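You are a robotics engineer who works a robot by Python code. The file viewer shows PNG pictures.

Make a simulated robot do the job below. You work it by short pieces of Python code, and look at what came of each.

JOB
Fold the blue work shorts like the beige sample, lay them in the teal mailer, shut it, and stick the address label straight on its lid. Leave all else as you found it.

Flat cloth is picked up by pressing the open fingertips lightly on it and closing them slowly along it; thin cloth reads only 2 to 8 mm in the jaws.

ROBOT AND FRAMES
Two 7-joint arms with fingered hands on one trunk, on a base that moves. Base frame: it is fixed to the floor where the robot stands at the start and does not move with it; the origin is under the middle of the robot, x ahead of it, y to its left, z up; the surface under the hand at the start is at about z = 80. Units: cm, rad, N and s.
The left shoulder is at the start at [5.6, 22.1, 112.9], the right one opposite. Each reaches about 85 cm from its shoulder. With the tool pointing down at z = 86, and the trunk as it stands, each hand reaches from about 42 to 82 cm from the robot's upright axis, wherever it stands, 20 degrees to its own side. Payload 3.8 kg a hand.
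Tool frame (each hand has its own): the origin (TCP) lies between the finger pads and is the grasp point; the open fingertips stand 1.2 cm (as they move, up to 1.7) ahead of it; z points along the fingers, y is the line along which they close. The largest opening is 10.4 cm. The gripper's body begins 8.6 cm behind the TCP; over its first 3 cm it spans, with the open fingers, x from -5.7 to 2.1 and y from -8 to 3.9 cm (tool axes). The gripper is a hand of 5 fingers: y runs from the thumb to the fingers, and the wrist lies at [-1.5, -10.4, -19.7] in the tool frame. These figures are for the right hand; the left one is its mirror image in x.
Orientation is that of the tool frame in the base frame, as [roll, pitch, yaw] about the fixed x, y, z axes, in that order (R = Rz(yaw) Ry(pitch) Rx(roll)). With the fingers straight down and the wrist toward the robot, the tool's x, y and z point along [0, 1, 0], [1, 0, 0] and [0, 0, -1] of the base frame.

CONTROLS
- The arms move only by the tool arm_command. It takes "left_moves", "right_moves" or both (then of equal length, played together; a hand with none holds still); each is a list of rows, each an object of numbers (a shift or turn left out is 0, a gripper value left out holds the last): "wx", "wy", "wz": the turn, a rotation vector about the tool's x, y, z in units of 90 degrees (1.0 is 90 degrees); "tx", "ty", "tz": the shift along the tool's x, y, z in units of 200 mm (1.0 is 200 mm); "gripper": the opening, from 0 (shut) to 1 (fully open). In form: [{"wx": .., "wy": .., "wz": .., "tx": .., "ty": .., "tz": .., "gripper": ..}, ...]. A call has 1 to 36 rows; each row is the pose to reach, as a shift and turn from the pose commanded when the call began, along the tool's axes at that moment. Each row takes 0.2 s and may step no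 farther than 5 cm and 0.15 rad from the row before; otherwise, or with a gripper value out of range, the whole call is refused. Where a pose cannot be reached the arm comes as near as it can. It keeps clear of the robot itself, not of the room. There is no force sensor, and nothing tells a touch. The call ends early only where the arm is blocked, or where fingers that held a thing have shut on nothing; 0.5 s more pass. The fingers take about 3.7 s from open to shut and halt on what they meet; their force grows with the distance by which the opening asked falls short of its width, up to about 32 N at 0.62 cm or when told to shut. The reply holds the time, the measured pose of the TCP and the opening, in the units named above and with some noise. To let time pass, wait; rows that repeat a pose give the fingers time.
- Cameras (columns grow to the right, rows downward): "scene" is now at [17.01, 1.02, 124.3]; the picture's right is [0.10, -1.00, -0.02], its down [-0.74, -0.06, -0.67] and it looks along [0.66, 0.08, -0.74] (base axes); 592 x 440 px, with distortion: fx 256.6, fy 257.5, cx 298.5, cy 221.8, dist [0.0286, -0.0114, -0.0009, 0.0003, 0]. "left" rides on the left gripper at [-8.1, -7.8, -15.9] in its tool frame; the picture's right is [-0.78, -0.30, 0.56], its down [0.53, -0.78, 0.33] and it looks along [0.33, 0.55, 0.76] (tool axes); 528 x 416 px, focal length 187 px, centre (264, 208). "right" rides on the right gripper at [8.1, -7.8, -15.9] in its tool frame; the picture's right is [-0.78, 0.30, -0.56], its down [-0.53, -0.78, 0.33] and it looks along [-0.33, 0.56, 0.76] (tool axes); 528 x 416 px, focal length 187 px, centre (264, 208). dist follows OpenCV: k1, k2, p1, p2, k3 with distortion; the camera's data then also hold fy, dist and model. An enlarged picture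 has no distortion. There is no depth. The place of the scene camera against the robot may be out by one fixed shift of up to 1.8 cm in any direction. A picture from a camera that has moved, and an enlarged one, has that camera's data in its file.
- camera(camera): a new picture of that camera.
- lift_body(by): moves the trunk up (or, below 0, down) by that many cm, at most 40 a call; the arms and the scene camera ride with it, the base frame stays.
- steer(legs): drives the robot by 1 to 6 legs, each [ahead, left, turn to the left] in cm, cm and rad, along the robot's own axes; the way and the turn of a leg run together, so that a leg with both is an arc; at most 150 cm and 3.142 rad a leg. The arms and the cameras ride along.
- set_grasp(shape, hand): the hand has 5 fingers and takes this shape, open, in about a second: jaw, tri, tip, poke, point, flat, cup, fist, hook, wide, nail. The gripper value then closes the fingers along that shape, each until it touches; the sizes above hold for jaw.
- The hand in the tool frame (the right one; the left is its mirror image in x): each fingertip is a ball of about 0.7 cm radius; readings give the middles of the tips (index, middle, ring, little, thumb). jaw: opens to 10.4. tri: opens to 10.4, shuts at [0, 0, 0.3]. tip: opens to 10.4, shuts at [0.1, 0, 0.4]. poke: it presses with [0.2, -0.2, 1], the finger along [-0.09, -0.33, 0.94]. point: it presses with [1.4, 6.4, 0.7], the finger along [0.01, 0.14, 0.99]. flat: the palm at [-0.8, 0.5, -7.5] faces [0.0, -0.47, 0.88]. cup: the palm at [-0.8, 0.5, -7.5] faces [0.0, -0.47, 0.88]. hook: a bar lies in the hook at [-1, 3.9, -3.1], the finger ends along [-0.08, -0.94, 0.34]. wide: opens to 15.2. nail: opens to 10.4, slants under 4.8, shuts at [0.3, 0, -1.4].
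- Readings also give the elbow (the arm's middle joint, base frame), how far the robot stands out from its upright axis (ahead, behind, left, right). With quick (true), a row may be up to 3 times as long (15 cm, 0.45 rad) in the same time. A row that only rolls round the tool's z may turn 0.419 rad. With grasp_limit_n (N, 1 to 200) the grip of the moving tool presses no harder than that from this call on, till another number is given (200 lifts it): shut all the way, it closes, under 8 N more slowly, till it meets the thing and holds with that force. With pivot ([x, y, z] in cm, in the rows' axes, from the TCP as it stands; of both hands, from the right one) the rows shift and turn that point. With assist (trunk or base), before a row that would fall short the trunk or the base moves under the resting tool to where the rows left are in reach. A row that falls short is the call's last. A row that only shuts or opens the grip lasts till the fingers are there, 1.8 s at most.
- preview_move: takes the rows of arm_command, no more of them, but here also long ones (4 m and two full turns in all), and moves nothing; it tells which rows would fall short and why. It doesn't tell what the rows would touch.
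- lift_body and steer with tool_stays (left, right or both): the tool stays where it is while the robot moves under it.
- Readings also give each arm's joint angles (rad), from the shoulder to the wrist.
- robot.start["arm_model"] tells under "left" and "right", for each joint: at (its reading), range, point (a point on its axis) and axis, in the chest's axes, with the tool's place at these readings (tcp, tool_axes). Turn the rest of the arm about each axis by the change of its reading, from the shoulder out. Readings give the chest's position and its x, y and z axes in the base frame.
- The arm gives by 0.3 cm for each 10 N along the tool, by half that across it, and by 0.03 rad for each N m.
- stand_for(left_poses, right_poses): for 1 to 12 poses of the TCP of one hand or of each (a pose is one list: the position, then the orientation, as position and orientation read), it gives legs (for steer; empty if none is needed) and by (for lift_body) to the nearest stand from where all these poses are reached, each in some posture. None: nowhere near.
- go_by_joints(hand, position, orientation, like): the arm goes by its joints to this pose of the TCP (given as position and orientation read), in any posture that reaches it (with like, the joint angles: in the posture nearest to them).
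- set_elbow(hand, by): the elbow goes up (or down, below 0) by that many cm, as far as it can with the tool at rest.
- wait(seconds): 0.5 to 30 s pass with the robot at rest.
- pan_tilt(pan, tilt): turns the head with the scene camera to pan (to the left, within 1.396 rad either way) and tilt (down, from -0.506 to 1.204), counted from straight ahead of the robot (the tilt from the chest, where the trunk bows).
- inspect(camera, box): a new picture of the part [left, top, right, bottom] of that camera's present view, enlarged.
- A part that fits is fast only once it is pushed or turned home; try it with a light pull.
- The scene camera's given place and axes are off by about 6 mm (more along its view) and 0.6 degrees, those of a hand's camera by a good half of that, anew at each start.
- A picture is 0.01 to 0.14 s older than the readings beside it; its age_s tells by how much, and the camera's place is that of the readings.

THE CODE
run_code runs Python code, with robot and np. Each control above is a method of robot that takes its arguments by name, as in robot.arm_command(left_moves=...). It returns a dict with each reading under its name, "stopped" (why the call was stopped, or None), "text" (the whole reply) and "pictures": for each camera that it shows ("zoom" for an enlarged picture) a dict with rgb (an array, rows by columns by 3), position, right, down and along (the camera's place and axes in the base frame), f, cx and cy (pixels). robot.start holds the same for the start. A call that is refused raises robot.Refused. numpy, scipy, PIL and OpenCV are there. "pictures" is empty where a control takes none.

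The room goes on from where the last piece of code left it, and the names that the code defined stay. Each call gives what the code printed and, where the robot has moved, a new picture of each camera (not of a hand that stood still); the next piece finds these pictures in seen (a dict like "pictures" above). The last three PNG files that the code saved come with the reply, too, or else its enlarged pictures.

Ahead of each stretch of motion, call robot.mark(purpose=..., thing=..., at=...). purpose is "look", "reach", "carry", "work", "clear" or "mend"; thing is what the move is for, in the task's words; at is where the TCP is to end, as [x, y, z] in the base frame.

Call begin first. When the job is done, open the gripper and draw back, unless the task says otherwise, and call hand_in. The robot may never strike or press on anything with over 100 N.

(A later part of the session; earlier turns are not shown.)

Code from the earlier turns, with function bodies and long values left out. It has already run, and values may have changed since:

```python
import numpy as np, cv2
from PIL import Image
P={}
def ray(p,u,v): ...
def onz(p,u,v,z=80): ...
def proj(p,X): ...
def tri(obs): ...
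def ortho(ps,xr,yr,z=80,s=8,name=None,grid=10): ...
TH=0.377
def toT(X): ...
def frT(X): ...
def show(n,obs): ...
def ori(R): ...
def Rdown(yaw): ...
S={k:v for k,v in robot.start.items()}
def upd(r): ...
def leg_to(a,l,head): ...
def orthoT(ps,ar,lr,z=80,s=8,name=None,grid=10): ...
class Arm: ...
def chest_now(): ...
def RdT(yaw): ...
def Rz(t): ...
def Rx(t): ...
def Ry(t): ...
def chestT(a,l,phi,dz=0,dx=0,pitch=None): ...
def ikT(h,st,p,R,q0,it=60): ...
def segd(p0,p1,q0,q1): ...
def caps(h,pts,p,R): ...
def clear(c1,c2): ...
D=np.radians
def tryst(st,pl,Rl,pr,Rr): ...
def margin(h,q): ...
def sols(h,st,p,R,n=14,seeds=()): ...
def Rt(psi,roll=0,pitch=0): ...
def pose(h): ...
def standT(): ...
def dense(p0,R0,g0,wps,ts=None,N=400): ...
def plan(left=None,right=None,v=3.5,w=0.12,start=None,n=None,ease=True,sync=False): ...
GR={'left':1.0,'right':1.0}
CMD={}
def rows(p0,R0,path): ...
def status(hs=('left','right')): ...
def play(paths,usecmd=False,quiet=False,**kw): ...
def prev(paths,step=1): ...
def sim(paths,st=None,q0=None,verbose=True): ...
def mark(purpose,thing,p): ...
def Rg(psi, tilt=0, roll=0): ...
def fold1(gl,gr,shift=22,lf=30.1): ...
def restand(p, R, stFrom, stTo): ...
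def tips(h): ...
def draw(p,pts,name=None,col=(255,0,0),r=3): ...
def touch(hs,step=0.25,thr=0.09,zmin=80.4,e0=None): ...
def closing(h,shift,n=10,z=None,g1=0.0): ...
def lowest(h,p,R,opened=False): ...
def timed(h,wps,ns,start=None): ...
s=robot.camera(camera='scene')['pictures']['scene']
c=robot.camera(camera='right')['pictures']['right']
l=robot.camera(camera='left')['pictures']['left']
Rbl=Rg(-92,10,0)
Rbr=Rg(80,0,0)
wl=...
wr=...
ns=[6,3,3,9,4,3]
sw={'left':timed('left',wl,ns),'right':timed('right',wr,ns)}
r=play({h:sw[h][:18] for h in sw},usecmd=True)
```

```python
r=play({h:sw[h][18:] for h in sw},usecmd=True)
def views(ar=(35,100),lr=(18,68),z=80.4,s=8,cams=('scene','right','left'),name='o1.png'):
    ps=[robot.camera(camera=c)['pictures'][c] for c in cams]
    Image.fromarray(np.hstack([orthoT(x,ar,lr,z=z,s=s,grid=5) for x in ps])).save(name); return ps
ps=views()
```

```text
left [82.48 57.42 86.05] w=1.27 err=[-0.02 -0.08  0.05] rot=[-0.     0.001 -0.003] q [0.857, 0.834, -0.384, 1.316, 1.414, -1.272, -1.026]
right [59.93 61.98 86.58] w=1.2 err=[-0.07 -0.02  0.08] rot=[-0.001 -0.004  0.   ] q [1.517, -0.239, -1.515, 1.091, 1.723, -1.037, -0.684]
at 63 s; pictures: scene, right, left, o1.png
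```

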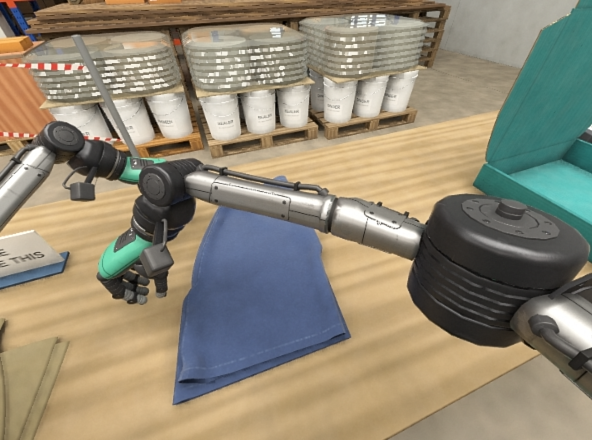

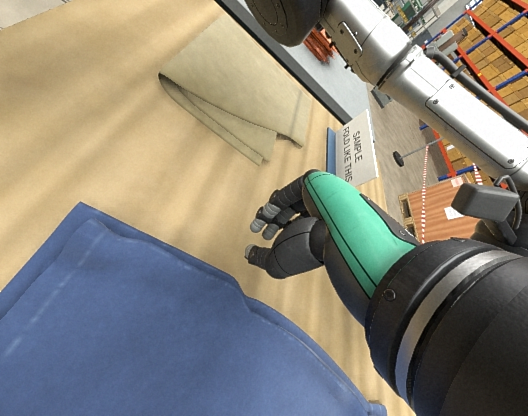

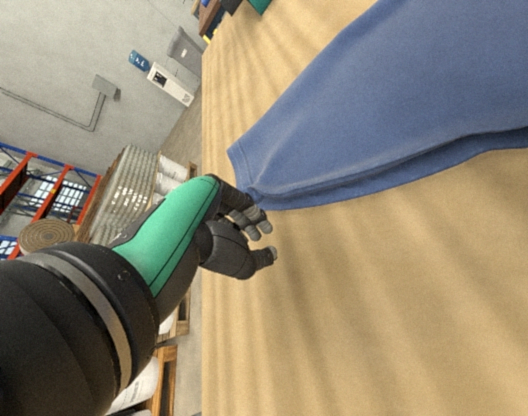

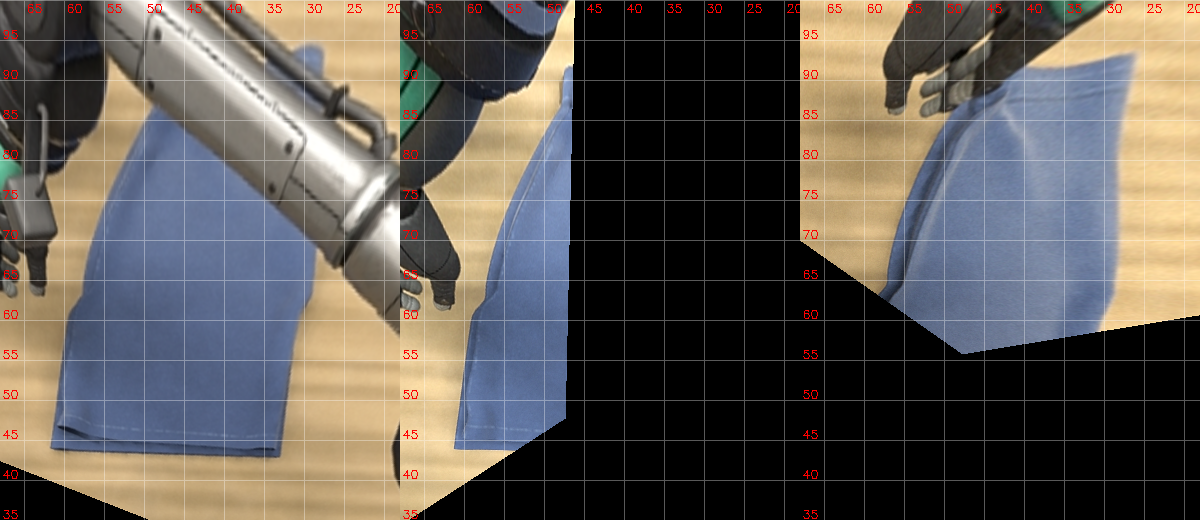

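```python
P['s10'],P['r10'],P['l10']=ps
P['a']=robot.inspect(camera='left',box=[220,90,528,260])['pictures']['zoom']
P['b']=robot.inspect(camera='right',box=[60,180,400,416])['pictures']['zoom']
P['c']=robot.inspect(camera='right',box=[145,5,330,175])['pictures']['zoom']
```

```text
at 63 s; pictures: 118_zoom.png, 119_zoom.png, 120_zoom.png
```

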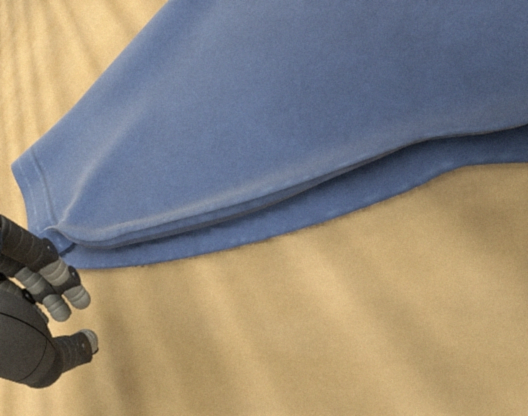

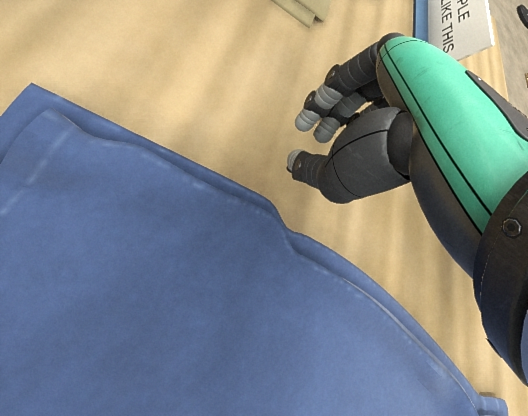

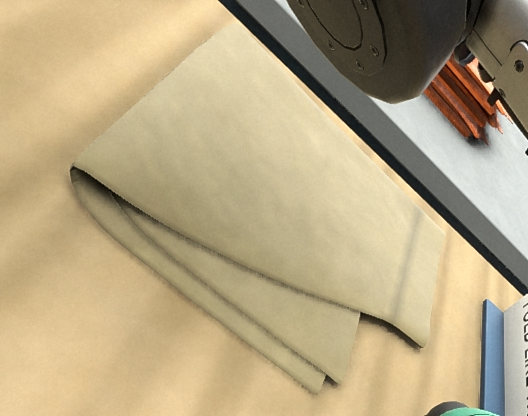

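```python
show('waist R',[(P['c'],424,346),(P['z13'],432,157),(P['z17'],306,264)])
show('inner hem',[(P['c'],339,383),(P['z13'],469,241),(P['z17'],256,265)])
show('outer hem',[(P['c'],318,393),(P['z13'],478,262),(P['z17'],243,268)])
show('fold R',[(P['c'],74,166),(P['z13'],260,383),(P['z17'],96,101)])
show('waist L',[(P['c'],446,233),(P['z13'],289,95),(P['z17'],313,181)])
orthoT(P['c'],(35,80),(70,115),z=81,s=12,grid=5,name='o1.png')
```

```text
waist R [ 31.29 108.38  80.5 ] [68.99 89.25 80.5 ] [0.15, 0.04, 0.18]
inner hem [28.1  96.35 80.57] [61.59 79.24 80.57] [0.21, 0.23, 0.4]
outer hem [27.53 94.16 80.3 ] [60.26 77.42 80.3 ] [0.12, 0.25, 0.36]
fold R [ 8.89 91.28 80.88] [41.87 81.6  80.88] [0.08, 0.17, 0.24]
waist L [ 24.88 125.36  81.36] [ 69.28 107.39  81.36] [0.29, 0.09, 0.2]
at 63 s; pictures: o1.png
```

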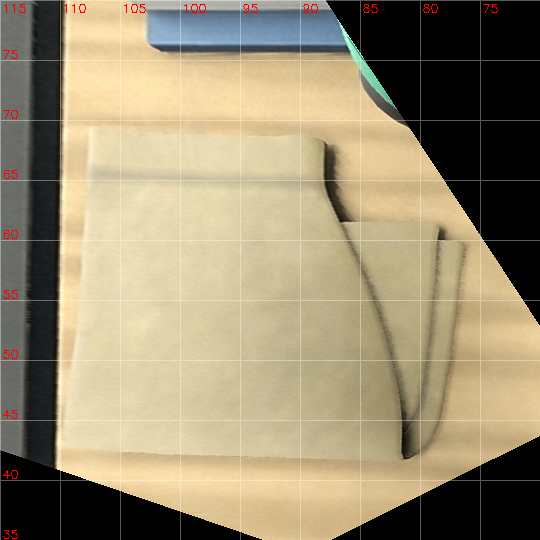

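```python
def Rh(psi,tilt=0,pitch=0):
    # pitch>0: fingers lean away from the robot (about the bench's left axis)
    return Ry(D(-pitch))@Rdown(D(psi))@Ry(D(tilt))
print(Rh(0,10)[:,2],Rh(0,0,10)[:,2])
st2=(16.3,38.0,0.0)
RL2=Rh(-27,-5); RR2=Rh(27,5)
hv={'left':(np.array([89.5,44.5,88]),RL2),'right':(np.array([89.2,31.3,88]),RR2)}
cur=standT()
pre={h:restand(hv[h][0]-[4,0,-2],hv[h][1],st2,cur) for h in hv}
print(pre['left'][0],pre['right'][0])
pa=plan(left=[([82,46,90],Rg(-70,3),0.25),(*pre['left'],0.32)],right=[([64,36,91],Rg(40),0.25),(*pre['right'],0.32)],start=CMD,sync=True,v=3.6)
q,_=sim(pa); r=robot.preview_move(**{h+'_moves':rows(*CMD[h],pa[h]) for h in pa}); print(r['text'].split('left fingertips')[0])
s0={h:(hv[h][0]-[4,0,-2],hv[h][1]) for h in hv}
dn=plan(left=[(hv['left'][0]-[0,0,6.7],RL2)],right=[(hv['right'][0]-[0,0,6.7],RR2)],start=s0)
q,_=sim(dn,st2,q)
# same poses tested by the robot's own preview, as if it stood there
tp={h:pa[h]+[(*restand(p,R,st2,cur),g) for p,R,g in dn[h]] for h in pa}
r=robot.preview_move(**{h+'_moves':rows(*CMD[h],tp[h]) for h in tp}); print(len(tp['left']),r['text'].split('left fingertips')[0])
```

```text
[ 0.          0.17364818 -0.98480775] [ 0.17364818  0.         -0.98480775]
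[77.20379992 28.78746981 90.        ] [70.92336012 17.17342332 90.        ]
worst {'left': 0.01, 'right': 0.01} margin {'left': 0.63, 'right': 0.19} clear 2.4 elbow z {'left': 99, 'right': 107} {'left': [1.26, 0.23, -0.72, 1.05, 0.84, -1.23, 0.03], 'right': [1.65, 0.43, -1.54, 1.07, 1.47, -0.89, 0.22]}
every row is in reach

worst {'left': 0.02, 'right': 0.01} margin {'left': 0.42, 'right': 0.48} clear 2.4 elbow z {'left': 102, 'right': 107} {'left': [1.35, 0.02, -0.71, 0.45, 0.9, -0.93, -0.26], 'right': [1.51, 0.15, -1.48, 0.52, 1.59, -0.78, -0.15]}
21 every row is in reach
at 63 s; pictures: scene
```

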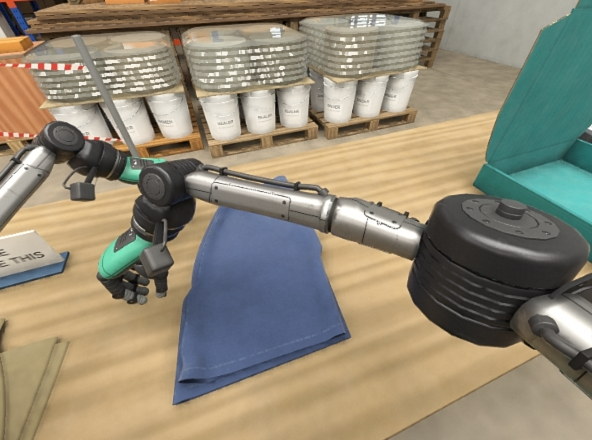

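```python
mark('reach','blue work shorts',[85.5,31.3,90])
r=play(pa,usecmd=True)
if not r['stopped']:
    r=upd(robot.steer(legs=[leg_to(st2[0],st2[1],TH+st2[2])])); CMD.clear(); print(r['stopped'],standT()); status()
    ps=views(ar=(35,100),lr=(18,68))
```

```text
left [77.15 28.71 90.  ] w=3.21 err=[-0.06 -0.08 -0.  ] rot=[ 0.001 -0.004  0.002] q [1.241, 0.234, -0.707, 1.075, 0.824, -1.236, 0.04]
right [70.81 17.15 90.03] w=3.17 err=[-0.12 -0.02  0.03] rot=[0.008 0.002 0.003] q [1.644, 0.447, -1.524, 1.101, 1.452, -0.895, 0.23]
None (np.float64(16.484612552505364), np.float64(37.505353604436024), 0.015000000000000013)
left [85.54 44.67 90.  ] w=3.21 q [1.241, 0.236, -0.707, 1.075, 0.824, -1.236, 0.038]
right [85.26 31.42 89.97] w=3.17 q [1.642, 0.447, -1.524, 1.101, 1.45, -0.894, 0.229]
at 69 s; pictures: scene, right, left, o1.png
```

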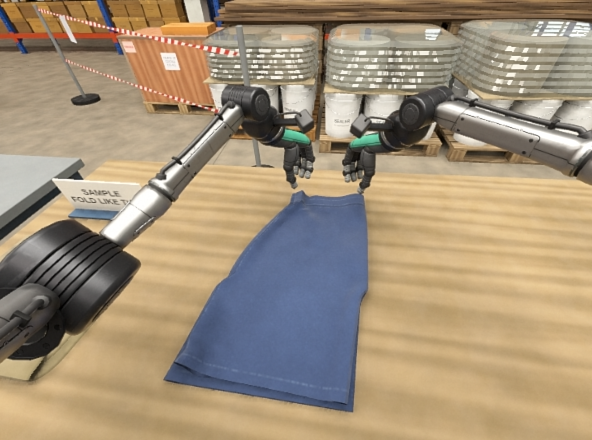

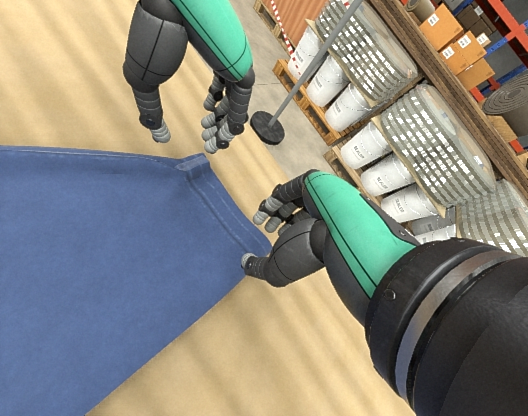

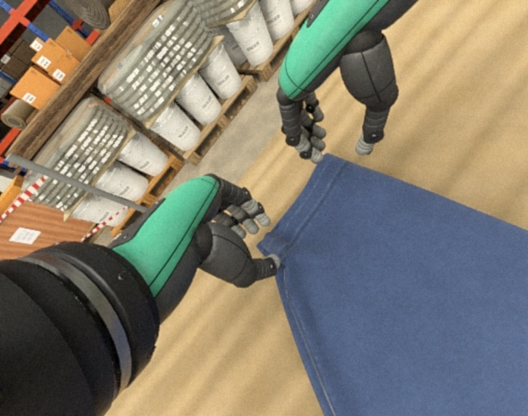

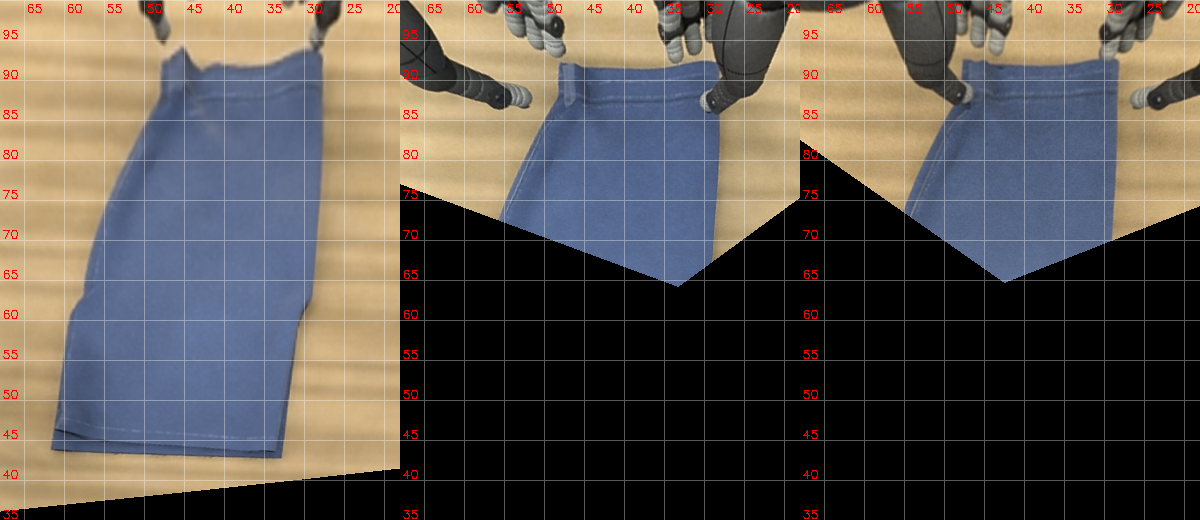

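```python
P['s11'],P['r11'],P['l11']=ps
P['a']=robot.inspect(camera='right',box=[150,135,300,290])['pictures']['zoom']
P['b']=robot.inspect(camera='left',box=[230,140,380,300])['pictures']['zoom']
P['c']=robot.inspect(camera='scene',box=[275,165,385,240])['pictures']['zoom']
```

```text
at 69 s; pictures: 130_zoom.png, 131_zoom.png, 132_zoom.png
```

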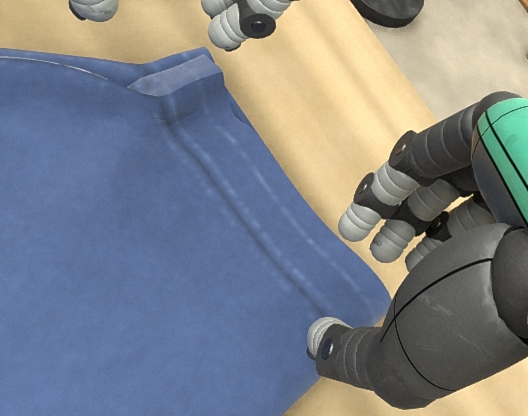

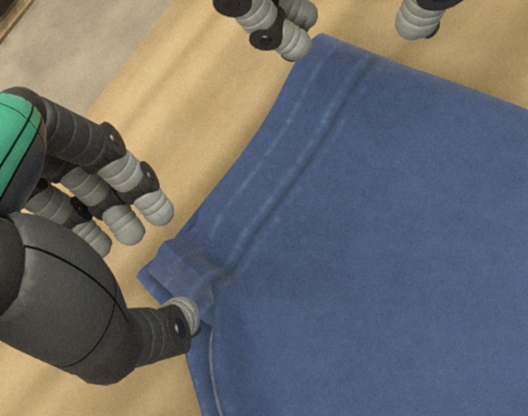

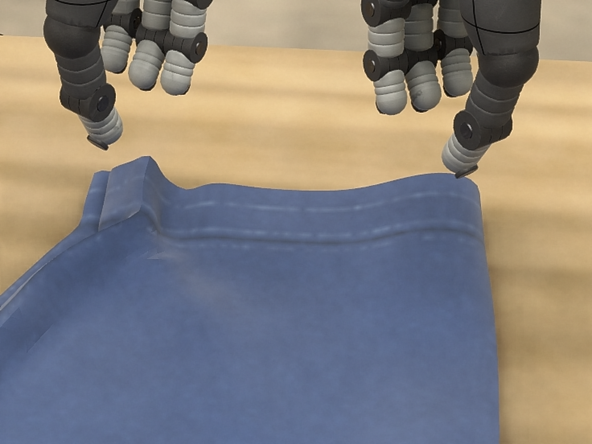

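```python
pl=np.array([89.4,43.9,81.75]); pr=np.array([89.4,31.8,81.75])
dn=plan(left=[(pl+[-0.3,0.1,2.5],RL2),(pl,RL2)],right=[(pr+[-0.3,0,2.5],RR2),(pr,RR2)],v=1.5,sync=True)
sim(dn); r=robot.preview_move(**{h+'_moves':rows(*pose(h),dn[h]) for h in dn}); print(r['text'].split('left fingertips')[0])
if 'short' not in r['text']:
    mark('reach','blue work shorts',pr); r=play(dn)
    if not r['stopped']:
        touch(['left','right'],step=0.2,thr=0.12,zmin=81.1,e0={'left':0.03,'right':0.03})
        print(tips('left'),tips('right'))
        P['a']=robot.inspect(camera='right',box=[170,135,320,290])['pictures']['zoom']
        P['b']=robot.inspect(camera='left',box=[210,140,360,300])['pictures']['zoom']
```

```text
worst {'left': 0.01, 'right': 0.01} margin {'left': 0.41, 'right': 0.53} clear 1.3 elbow z {'left': 102, 'right': 107} {'left': [1.35, 0.01, -0.7, 0.46, 0.88, -0.94, -0.26], 'right': [1.51, 0.17, -1.47, 0.57, 1.55, -0.78, -0.1]}
every row is in reach

left [89.38 43.83 81.79] w=3.34 err=[-0.02 -0.07  0.04] rot=[-0.001 -0.006 -0.003] q [1.321, 0.031, -0.693, 0.525, 0.86, -0.955, -0.229]
right [89.4  31.88 81.84] w=3.21 err=[0.   0.08 0.09] rot=[0.004 0.    0.002] q [1.499, 0.175, -1.443, 0.583, 1.524, -0.787, -0.096]
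left [89.39 43.83 81.69] w=3.06 err=[-0.01 -0.07  0.14] rot=[-0.003 -0.005 -0.003] q [1.323, 0.028, -0.691, 0.517, 0.86, -0.951, -0.234]
right [89.4  31.78 81.77] w=3.21 err=[-0.   -0.02  0.22] rot=[ 0.004  0.    -0.   ] q [1.496, 0.173, -1.442, 0.576, 1.524, -0.785, -0.101]
   [[-0.58, 2.34, 0.4], [1.07, 2.32, 0.44], [2.71, 2.36, -0.02], [4.29, 2.6, -1.13], [0.07, -2.47, 0.32]]
   [[0.56, 2.27, 0.38], [-1.06, 2.37, 0.36], [-2.83, 2.39, 0.01], [-4.29, 2.55, -1.19], [-0.04, -2.49, 0.28]]
left [89.39 43.81 81.61] w=3.36 err=[-0.01 -0.09  0.26] rot=[-0.001 -0.006 -0.003] q [1.325, 0.026, -0.691, 0.511, 0.86, -0.948, -0.234]
   [[-0.58, 2.34, 0.4], [1.07, 2.32, 0.44], [2.71, 2.36, -0.02], [4.29, 2.6, -1.13], [0.0, -2.54, 0.3]]
[[91.2  42.19 81.27]
 [91.93 43.66 81.09]
 [92.73 45.13 81.41]
 [93.7  46.51 82.38]
 [87.12 44.94 81.3 ]] [[91.18 33.35 81.42]
 [92.   31.96 81.29]
 [92.83 30.37 81.48]
 [93.68 29.05 82.54]
 [87.21 30.65 81.45]]
at 73 s; pictures: scene, right, left, 137_zoom.png, 138_zoom.png
```

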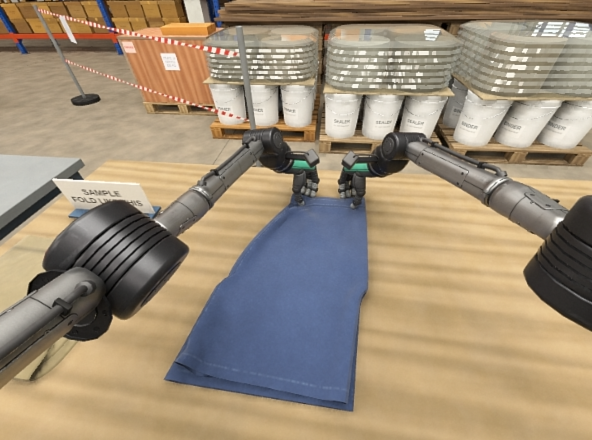

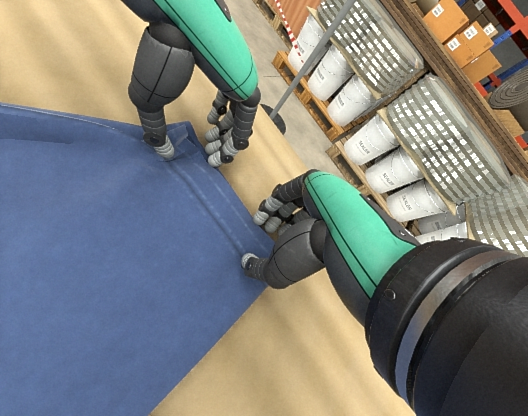

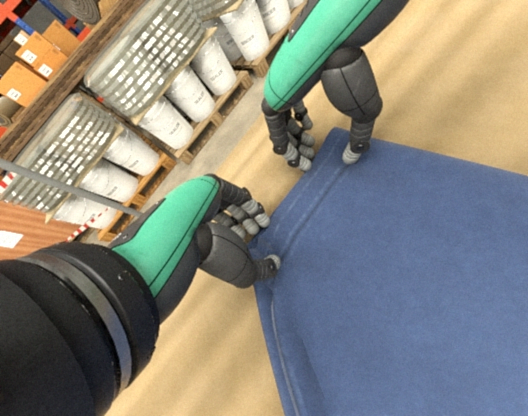

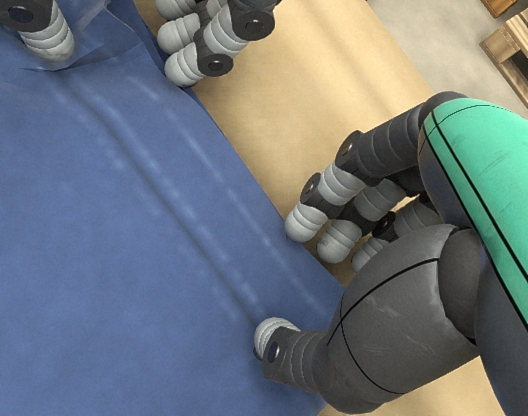

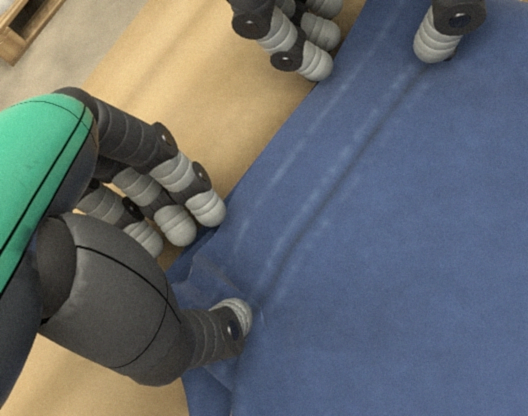

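```python
def pinch(h,rot,dz,shift,n=8):
    p,R=CMD[h]; g0=GR[h]; out=[]
    R1=R@Rx(rot); yy=R[:,1].copy(); yy[2]=0
    out.append((p+[0,0,dz*0.6]-0.15*yy,R@Rx(rot*0.6),g0))
    for i in range(1,n+1):
        out.append((p+[0,0,dz]-(0.15+shift*i/n)*yy,R1,g0*(1-i/n)))
    return out+[out[-1]]*2
pp={'left':pinch('left',0.07,-0.08,1.2),'right':pinch('right',0.08,-0.2,1.2)}
for h in pp:
    p,R,g=pp[h][1]; print(h,np.round((np.array(S[h+'_fingertips'])@R.T+p)[:,2],2))
sim(pp); r=robot.preview_move(**{h+'_moves':rows(*CMD[h],pp[h]) for h in pp}); print(r['text'].split('left fingertips')[0])
if 'short' not in r['text']:
    mark('work','blue work shorts',pp['right'][-1][0]); r=play(pp,usecmd=True)
    print(tips('left'),tips('right'))
    P['a']=robot.inspect(camera='right',box=[170,135,320,290])['pictures']['zoom']
    P['b']=robot.inspect(camera='left',box=[210,140,360,300])['pictures']['zoom']
```

```text
left [80.76 80.58 80.89 81.84 81.15]
right [80.84 80.71 80.9  81.95 81.27]
worst {'left': 0.56, 'right': 0.09} margin {'left': 0.03, 'right': 0.16} clear 0.5 elbow z {'left': 107, 'right': 107} {'left': [1.52, -0.13, -0.64, 0.06, 0.92, -0.91, -0.42], 'right': [1.51, 0.15, -1.45, 0.53, 1.53, -0.87, -0.11]}
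every row is in reach

left [88.14 44.28 81.54] w=0.53 err=[-0.06 -0.23  0.27] rot=[-0.005 -0.007 -0.004] q [1.349, 0.051, -0.801, 0.52, 0.944, -1.004, -0.199]
right [88.3  31.23 81.72] w=0.0 err=[0.1  0.04 0.37] rot=[ 0.001 -0.003 -0.   ] q [1.511, 0.148, -1.442, 0.532, 1.529, -0.874, -0.115]
[[89.26 43.   81.05]
 [89.14 45.02 81.18]
 [89.9  46.52 81.29]
 [90.77 47.86 82.32]
 [88.3  43.73 81.92]] [[88.45 32.04 81.27]
 [89.04 30.38 81.13]
 [89.57 28.74 81.42]
 [90.46 27.44 82.58]
 [88.15 31.21 81.39]]
at 76 s; pictures: scene, right, left, 142_zoom.png, 143_zoom.png
```

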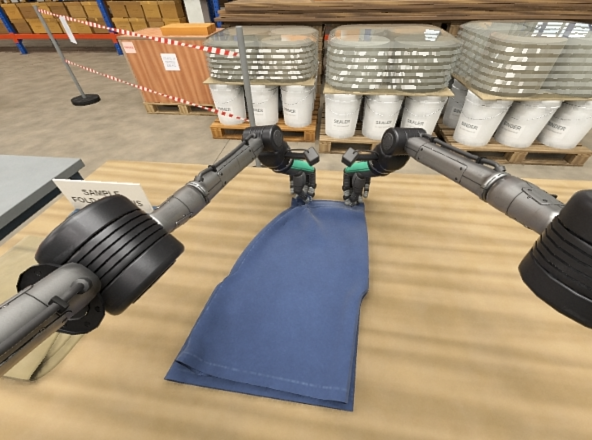

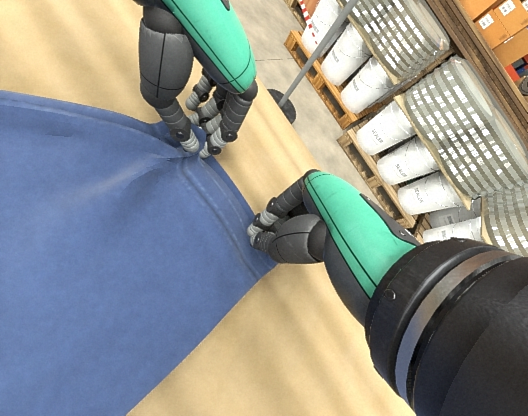

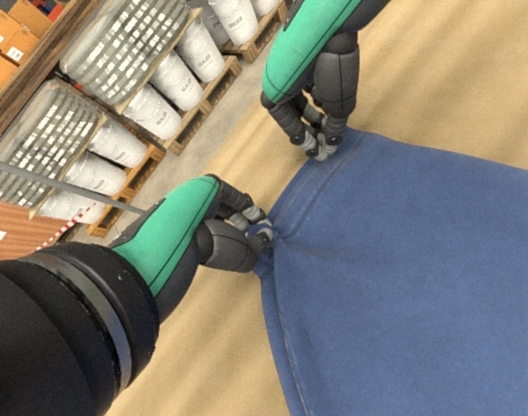

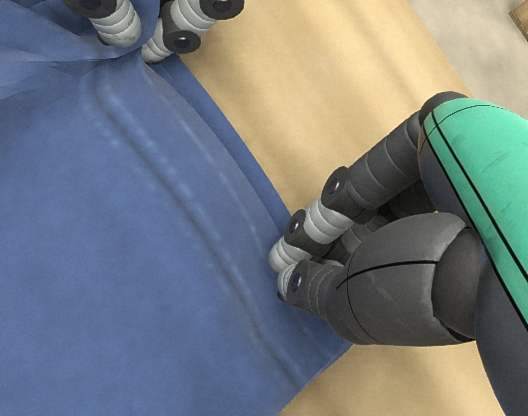

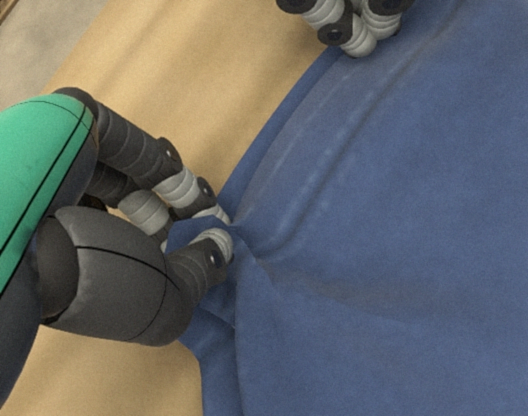

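```python
ps=views(ar=(65,100),lr=(22,56),s=12,z=80.6)
Image.fromarray(robot.inspect(camera='scene',box=[275,165,385,240])['pictures']['zoom']['rgb']).save('o2.png')
Image.fromarray(robot.inspect(camera='right',box=[150,110,240,190])['pictures']['zoom']['rgb']).save('o3.png')
print(S['left_fingertips'],S['right_fingertips'])
```

```text
[[-0.58, 1.61, 0.45], [1.14, 0.57, 0.23], [2.81, 0.54, -0.03], [4.3, 0.62, -1.21], [-0.45, 0.37, -0.36]] [[0.61, 0.54, 0.46], [-1.14, 0.31, 0.47], [-2.81, 0.01, 0.06], [-4.26, 0.11, -1.25], [0.02, -0.11, 0.34]]
at 76 s; pictures: o1.png, o2.png, o3.png
```

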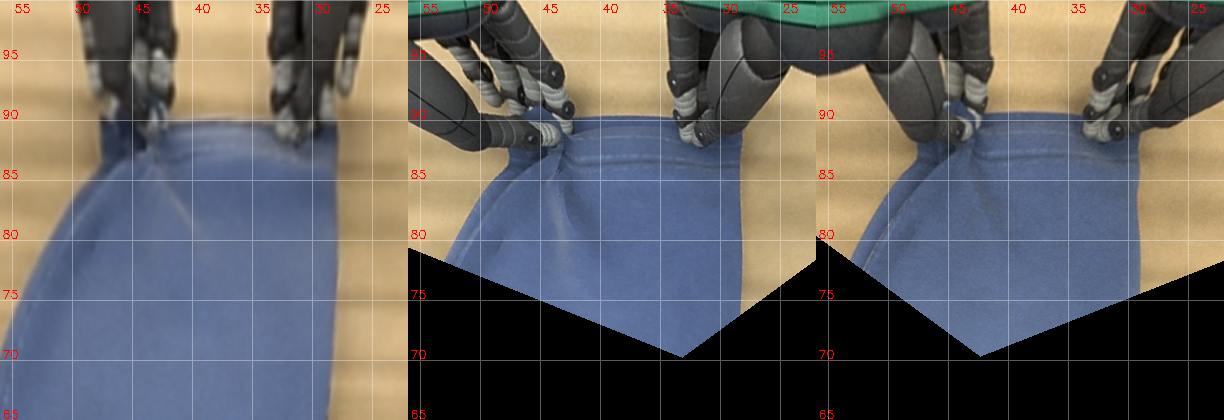

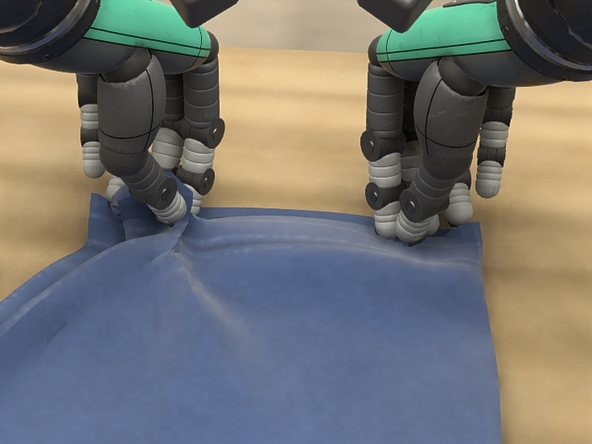

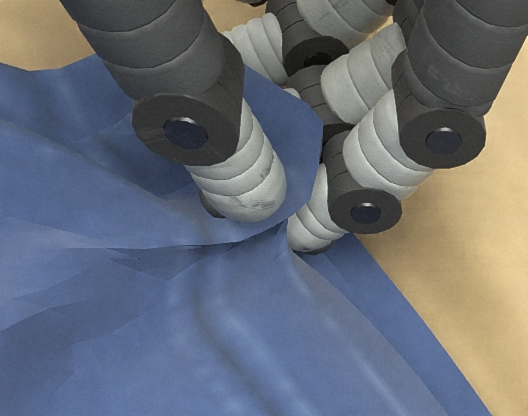

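```python
RL2=Rh(-7,-16); RR2=Rh(7,16)
pl=np.array([86.5,45.0,83.2]); pr=np.array([86.5,32.2,83.2])
wl=[(CMD['left'][0]+[0,0.2,0.9],CMD['left'][1],0.25),([87.3,45,84.2],Rh(-15,-12),0.6),(pl,RL2,0.83)]
wr=[(CMD['right'][0]+[0,0,1.3],CMD['right'][1],0.25),([87.3,31.8,84.2],Rh(15,12),0.6),(pr,RR2,0.83)]
pp={'left':timed('left',wl,[5,6,5]),'right':timed('right',wr,[5,6,5])}
sim(pp); r=robot.preview_move(**{h+'_moves':rows(*CMD[h],pp[h]) for h in pp}); print(r['text'].split('left fingertips')[0])
if 'short' not in r['text']:
    mark('mend','blue work shorts',pr); r=play(pp,usecmd=True)
    print(tips('left'),tips('right'))
    ps=views(ar=(65,100),lr=(22,56),s=12,z=80.5)
    Image.fromarray(robot.inspect(camera='scene',box=[275,165,385,240])['pictures']['zoom']['rgb']).save('o2.png')
```

```text
worst {'left': 0.02, 'right': 0.01} margin {'left': 0.43, 'right': 0.5} clear 1.5 elbow z {'left': 99, 'right': 107} {'left': [1.15, 0.26, -0.77, 1.02, 0.78, -1.03, 0.42], 'right': [1.52, 0.42, -1.54, 1.05, 1.26, -0.74, 0.71]}
every row is in reach

left [86.54 44.96 83.18] w=8.61 err=[ 0.04 -0.04 -0.02] rot=[-0.004  0.001 -0.006] q [1.136, 0.26, -0.754, 1.038, 0.771, -1.035, 0.414]
right [86.55 32.2  83.2 ] w=8.61 err=[ 0.05 -0.    0.  ] rot=[-0.005 -0.003 -0.002] q [1.534, 0.419, -1.578, 1.059, 1.269, -0.73, 0.728]
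[[91.43 43.64 82.9 ]
 [91.62 45.32 82.43]
 [91.88 46.85 82.37]
 [91.92 48.79 83.52]
 [81.5  45.5  82.97]] [[91.46 33.49 83.02]
 [91.66 31.86 82.56]
 [91.82 30.25 82.48]
 [92.2  28.23 83.53]
 [81.48 31.69 82.88]]
at 80 s; pictures: scene, right, left, o1.png, o2.png
```

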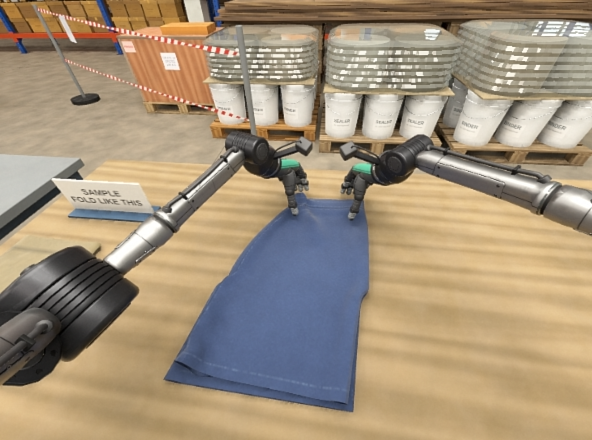

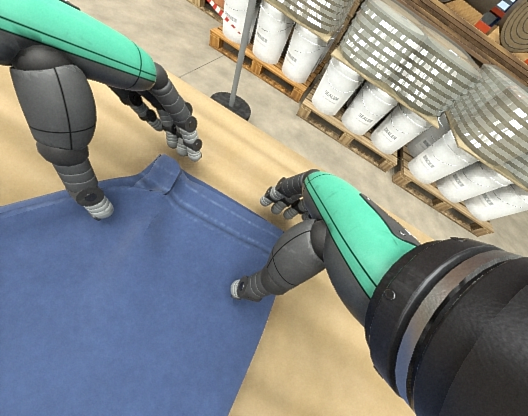

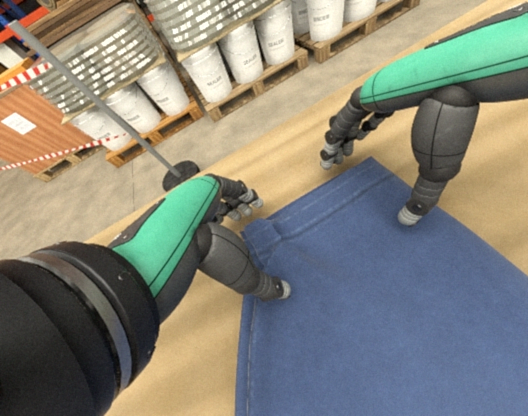

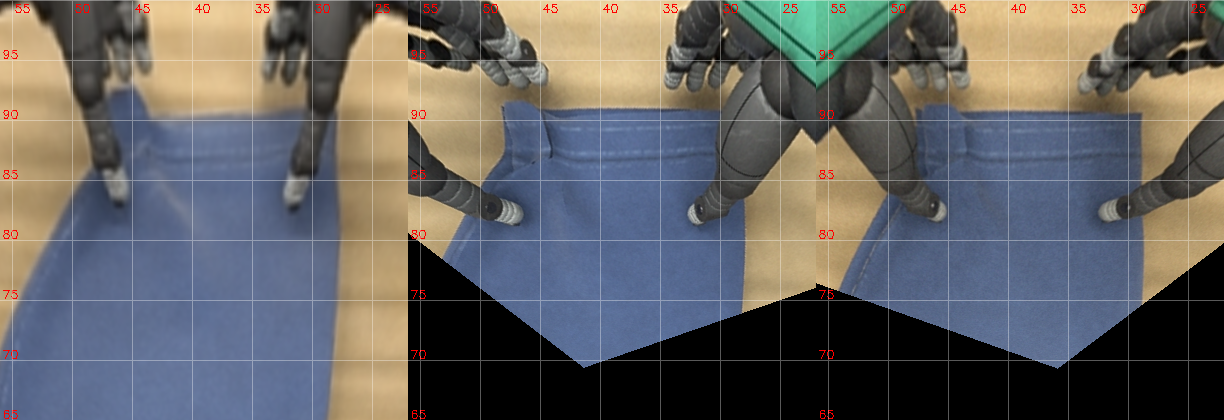

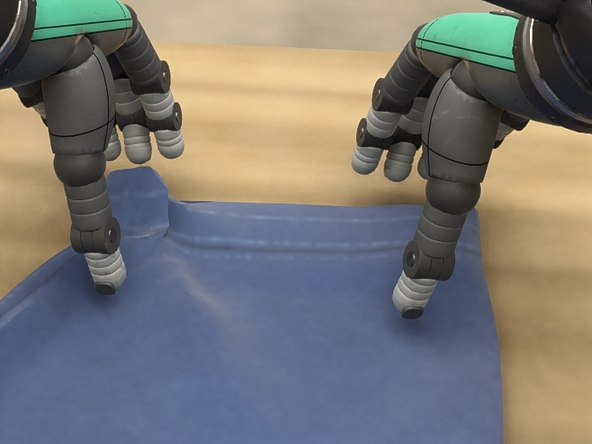

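```python
RL3=RL2@Rx(0.008); RR3=RR2@Rx(0.026)
pl=np.array([86.5,45.0,81.55]); pr=np.array([86.5,32.2,81.6])
r=play(plan(left=[(pl,RL3)],right=[(pr,RR3)],v=0.7,start=CMD),usecmd=True)
touch(['left','right'],step=0.17,thr=0.17,zmin=81.1)
print(tips('left'),tips('right'))
```

```text
left [86.45 44.91 81.56] w=8.61 err=[-0.05 -0.09  0.01] rot=[-0.004 -0.002 -0.001] q [1.119, 0.25, -0.757, 1.011, 0.764, -1.005, 0.405]
right [86.6  32.2  81.79] w=8.61 err=[0.1  0.   0.19] rot=[-0.005 -0.003  0.   ] q [1.51, 0.387, -1.566, 0.995, 1.306, -0.73, 0.663]
left [86.49 44.92 81.5 ] w=8.61 err=[-0.01 -0.08  0.12] rot=[-0.002 -0.006 -0.002] q [1.119, 0.248, -0.757, 1.009, 0.763, -1.0, 0.403]
   [[-0.58, 5.02, 0.46], [1.17, 4.99, 0.44], [2.71, 5.09, 0.04], [4.21, 4.85, -1.58], [-0.04, -5.07, 0.23]]
left [86.51 44.96 81.47] w=8.61 err=[ 0.01 -0.04  0.26] rot=[-0.001 -0.009  0.   ] q [1.117, 0.25, -0.757, 1.009, 0.761, -0.997, 0.403]
   [[-0.58, 5.02, 0.46], [1.09, 4.99, 0.36], [2.71, 5.09, 0.04], [4.21, 4.85, -1.58], [-0.04, -5.07, 0.23]]
[[91.4  43.66 81.2 ]
 [91.58 45.28 80.83]
 [91.88 46.9  80.69]
 [91.87 48.81 81.84]
 [81.46 45.49 81.25]] [[91.44 33.51 81.46]
 [91.67 31.95 80.97]
 [91.89 30.25 80.93]
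 [92.23 28.26 81.98]
 [81.47 31.63 81.58]]
at 83 s; pictures: scene, right, left
```

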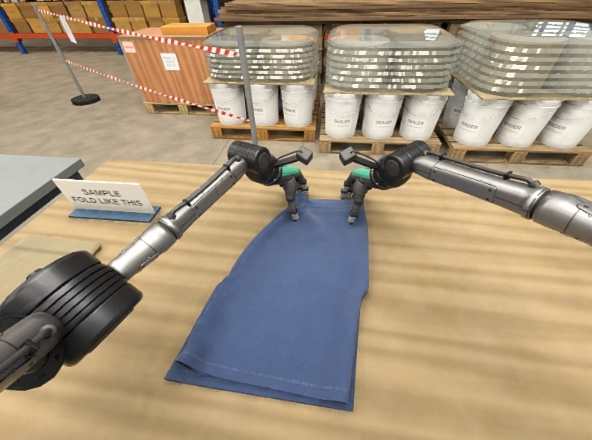

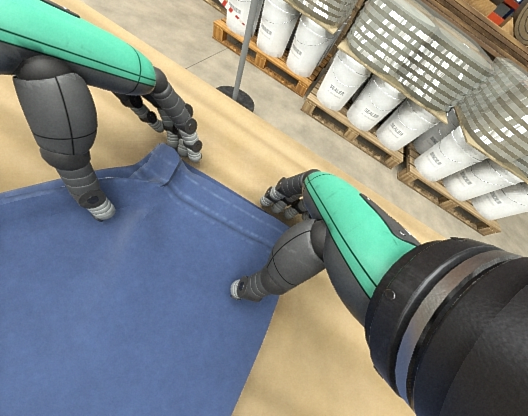

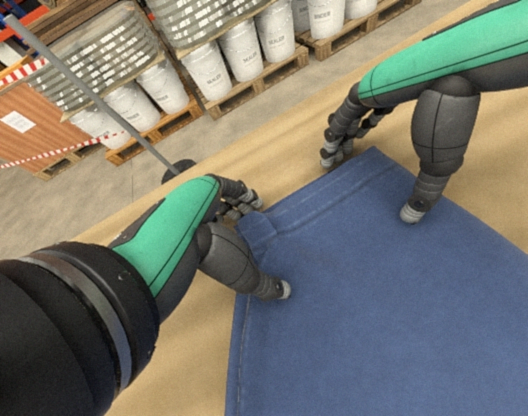

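```python
def pinch2(h,g1,n,R1=None,dz=0,frac=1.0,hold=1):
    p,R=CMD[h]; g0=GR[h]; R1=R if R1 is None else R1; yy=R[:,1].copy(); yy[2]=0; out=[]
    for i in range(1,n+1):
        g=g0+(g1-g0)*i/n
        out.append((p+[0,0,dz]-frac*(g0-g)*5.2*yy,R1,g))
    return out+[out[-1]]*hold
mark('work','blue work shorts',[82.5,31.7,81.5])
r=play({'left':pinch2('left',0.43,9),'right':pinch2('right',0.43,9,RR3@Rx(-0.015),-0.1)},usecmd=True)
print(tips('left'),tips('right'))
P['a']=robot.inspect(camera='right',box=[100,110,320,310])['pictures']['zoom']
P['b']=robot.inspect(camera='left',box=[200,110,420,310])['pictures']['zoom']
```

```text
left [84.52 45.14 81.5 ] w=2.41 err=[ 0.09 -0.11  0.29] rot=[-0.005 -0.009 -0.003] q [1.054, 0.309, -0.752, 1.155, 0.742, -1.035, 0.459]
right [84.6  31.99 81.78] w=2.22 err=[0.16 0.06 0.28] rot=[-0.001 -0.005 -0.001] q [1.527, 0.475, -1.62, 1.164, 1.223, -0.705, 0.81]
[[85.94 44.31 81.42]
 [86.54 45.93 80.95]
 [86.62 47.64 80.62]
 [86.96 49.32 81.47]
 [83.71 45.17 81.51]] [[86.01 32.68 81.67]
 [86.39 31.27 81.18]
 [86.73 29.64 80.85]
 [86.83 27.79 81.75]
 [83.68 31.95 81.79]]
at 86 s; pictures: scene, right, left, 162_zoom.png, 163_zoom.png
```

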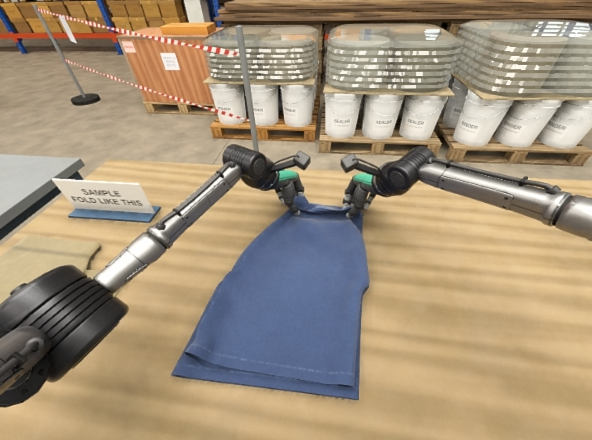

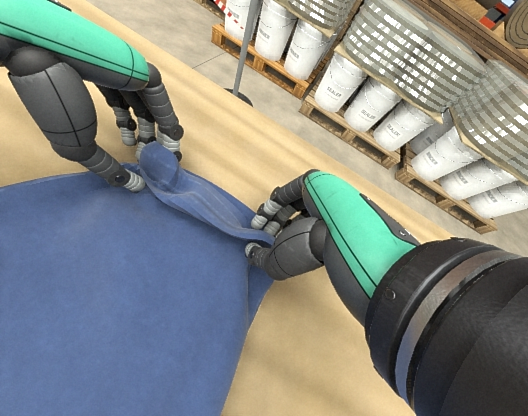

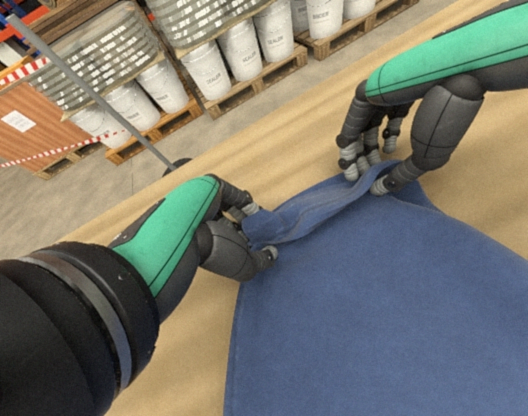

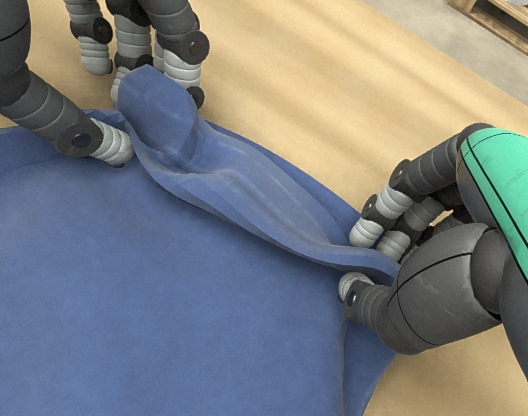

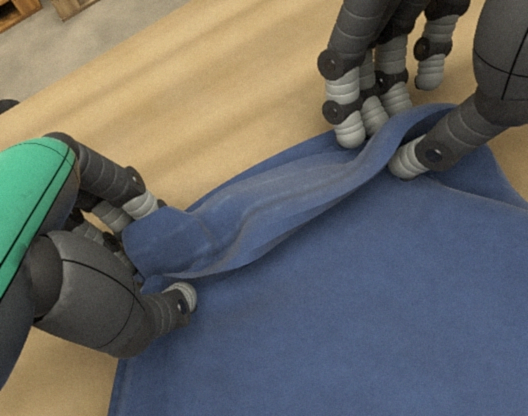

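```python
ps=views(ar=(38,96),lr=(22,66),s=9,z=80.3)
Image.fromarray(robot.inspect(camera='scene',box=[270,175,380,258])['pictures']['zoom']['rgb']).save('o2.png')
Image.fromarray(robot.inspect(camera='left',box=[210,185,300,265])['pictures']['zoom']['rgb']).save('o3.png')
```

```text
at 86 s; pictures: o1.png, o2.png, o3.png
```

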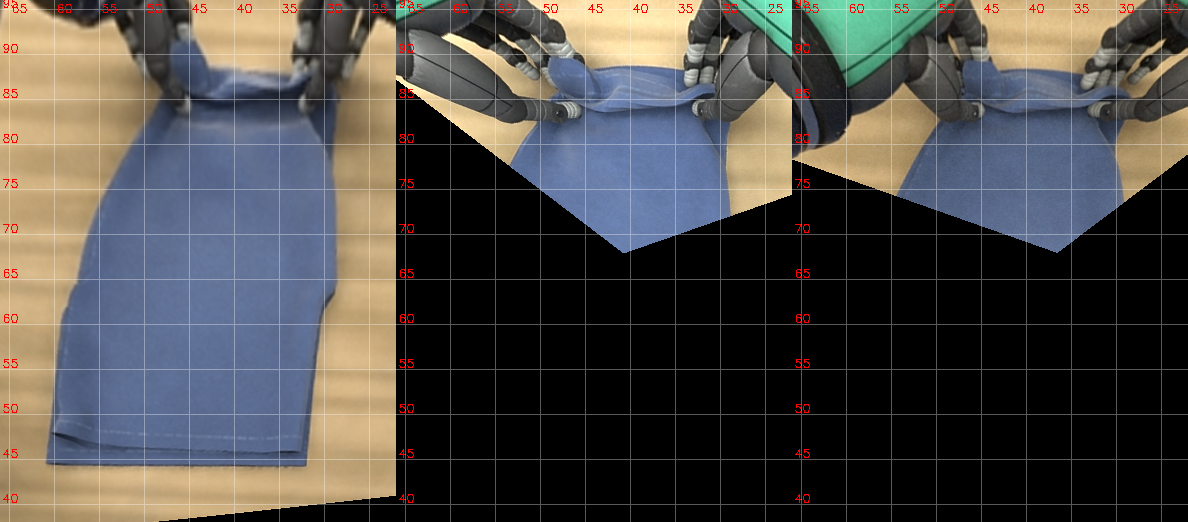

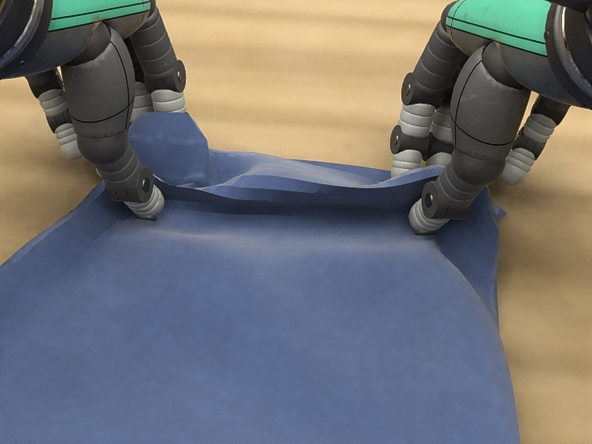

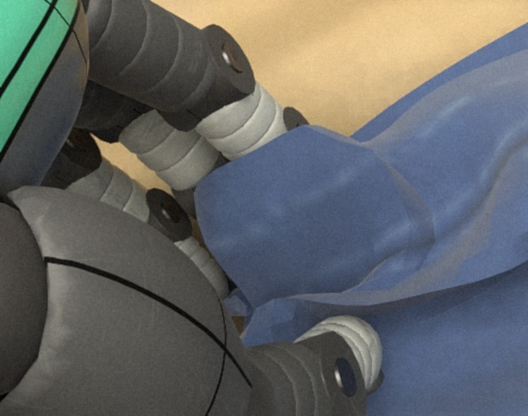

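```python
r=play({'left':pinch2('left',0.0,5,frac=0.0,hold=2),'right':pinch2('right',0.0,5,frac=0.0,hold=2)},usecmd=True)
print(tips('left'),tips('right'))
if S['left_gripper_width']>0.15 and S['right_gripper_width']>0.15:
    up=plan(left=[(CMD['left'][0]+[-1.5,0,3],CMD['left'][1]),(CMD['left'][0]+[-5.5,0,8.5],CMD['left'][1])],right=[(CMD['right'][0]+[-1.5,0,3],CMD['right'][1]),(CMD['right'][0]+[-5.5,0,8.2],CMD['right'][1])],start=CMD,sync=True,v=1.5)
    mark('work','blue work shorts',up['right'][-1][0]); r=play(up,usecmd=True)
P['a']=robot.inspect(camera='right',box=[100,110,320,310])['pictures']['zoom']
P['b']=robot.inspect(camera='left',box=[200,110,420,310])['pictures']['zoom']
```

```text
left [84.47 45.17 81.54] w=1.06 err=[ 0.03 -0.09  0.33] rot=[-0.007 -0.006 -0.003] q [1.054, 0.309, -0.752, 1.155, 0.745, -1.037, 0.459]
right [84.53 32.01 81.85] w=0.76 err=[0.09 0.08 0.35] rot=[ 0.002 -0.005 -0.002] q [1.527, 0.476, -1.618, 1.164, 1.227, -0.707, 0.81]
[[85.75 44.75 81.25]
 [85.81 45.92 80.97]
 [85.72 47.6  80.74]
 [85.93 49.42 81.45]
 [84.12 45.14 81.69]] [[85.75 32.67 81.58]
 [85.69 31.07 81.39]
 [85.67 29.44 80.89]
 [85.91 27.63 81.81]
 [84.68 32.07 82.03]]
left [79.   45.2  89.67] w=0.42 err=[ 0.06 -0.06 -0.04] rot=[ 0.    -0.     0.002] q [1.04, 0.45, -0.723, 1.553, 0.757, -1.288, 0.644]
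right [78.97 31.96 89.69] w=0.25 err=[ 0.03  0.03 -0.01] rot=[ 0.002 -0.004 -0.003] q [1.634, 0.67, -1.571, 1.56, 1.152, -0.894, 1.005]
at 91 s; pictures: scene, right, left, 172_zoom.png, 173_zoom.png
```

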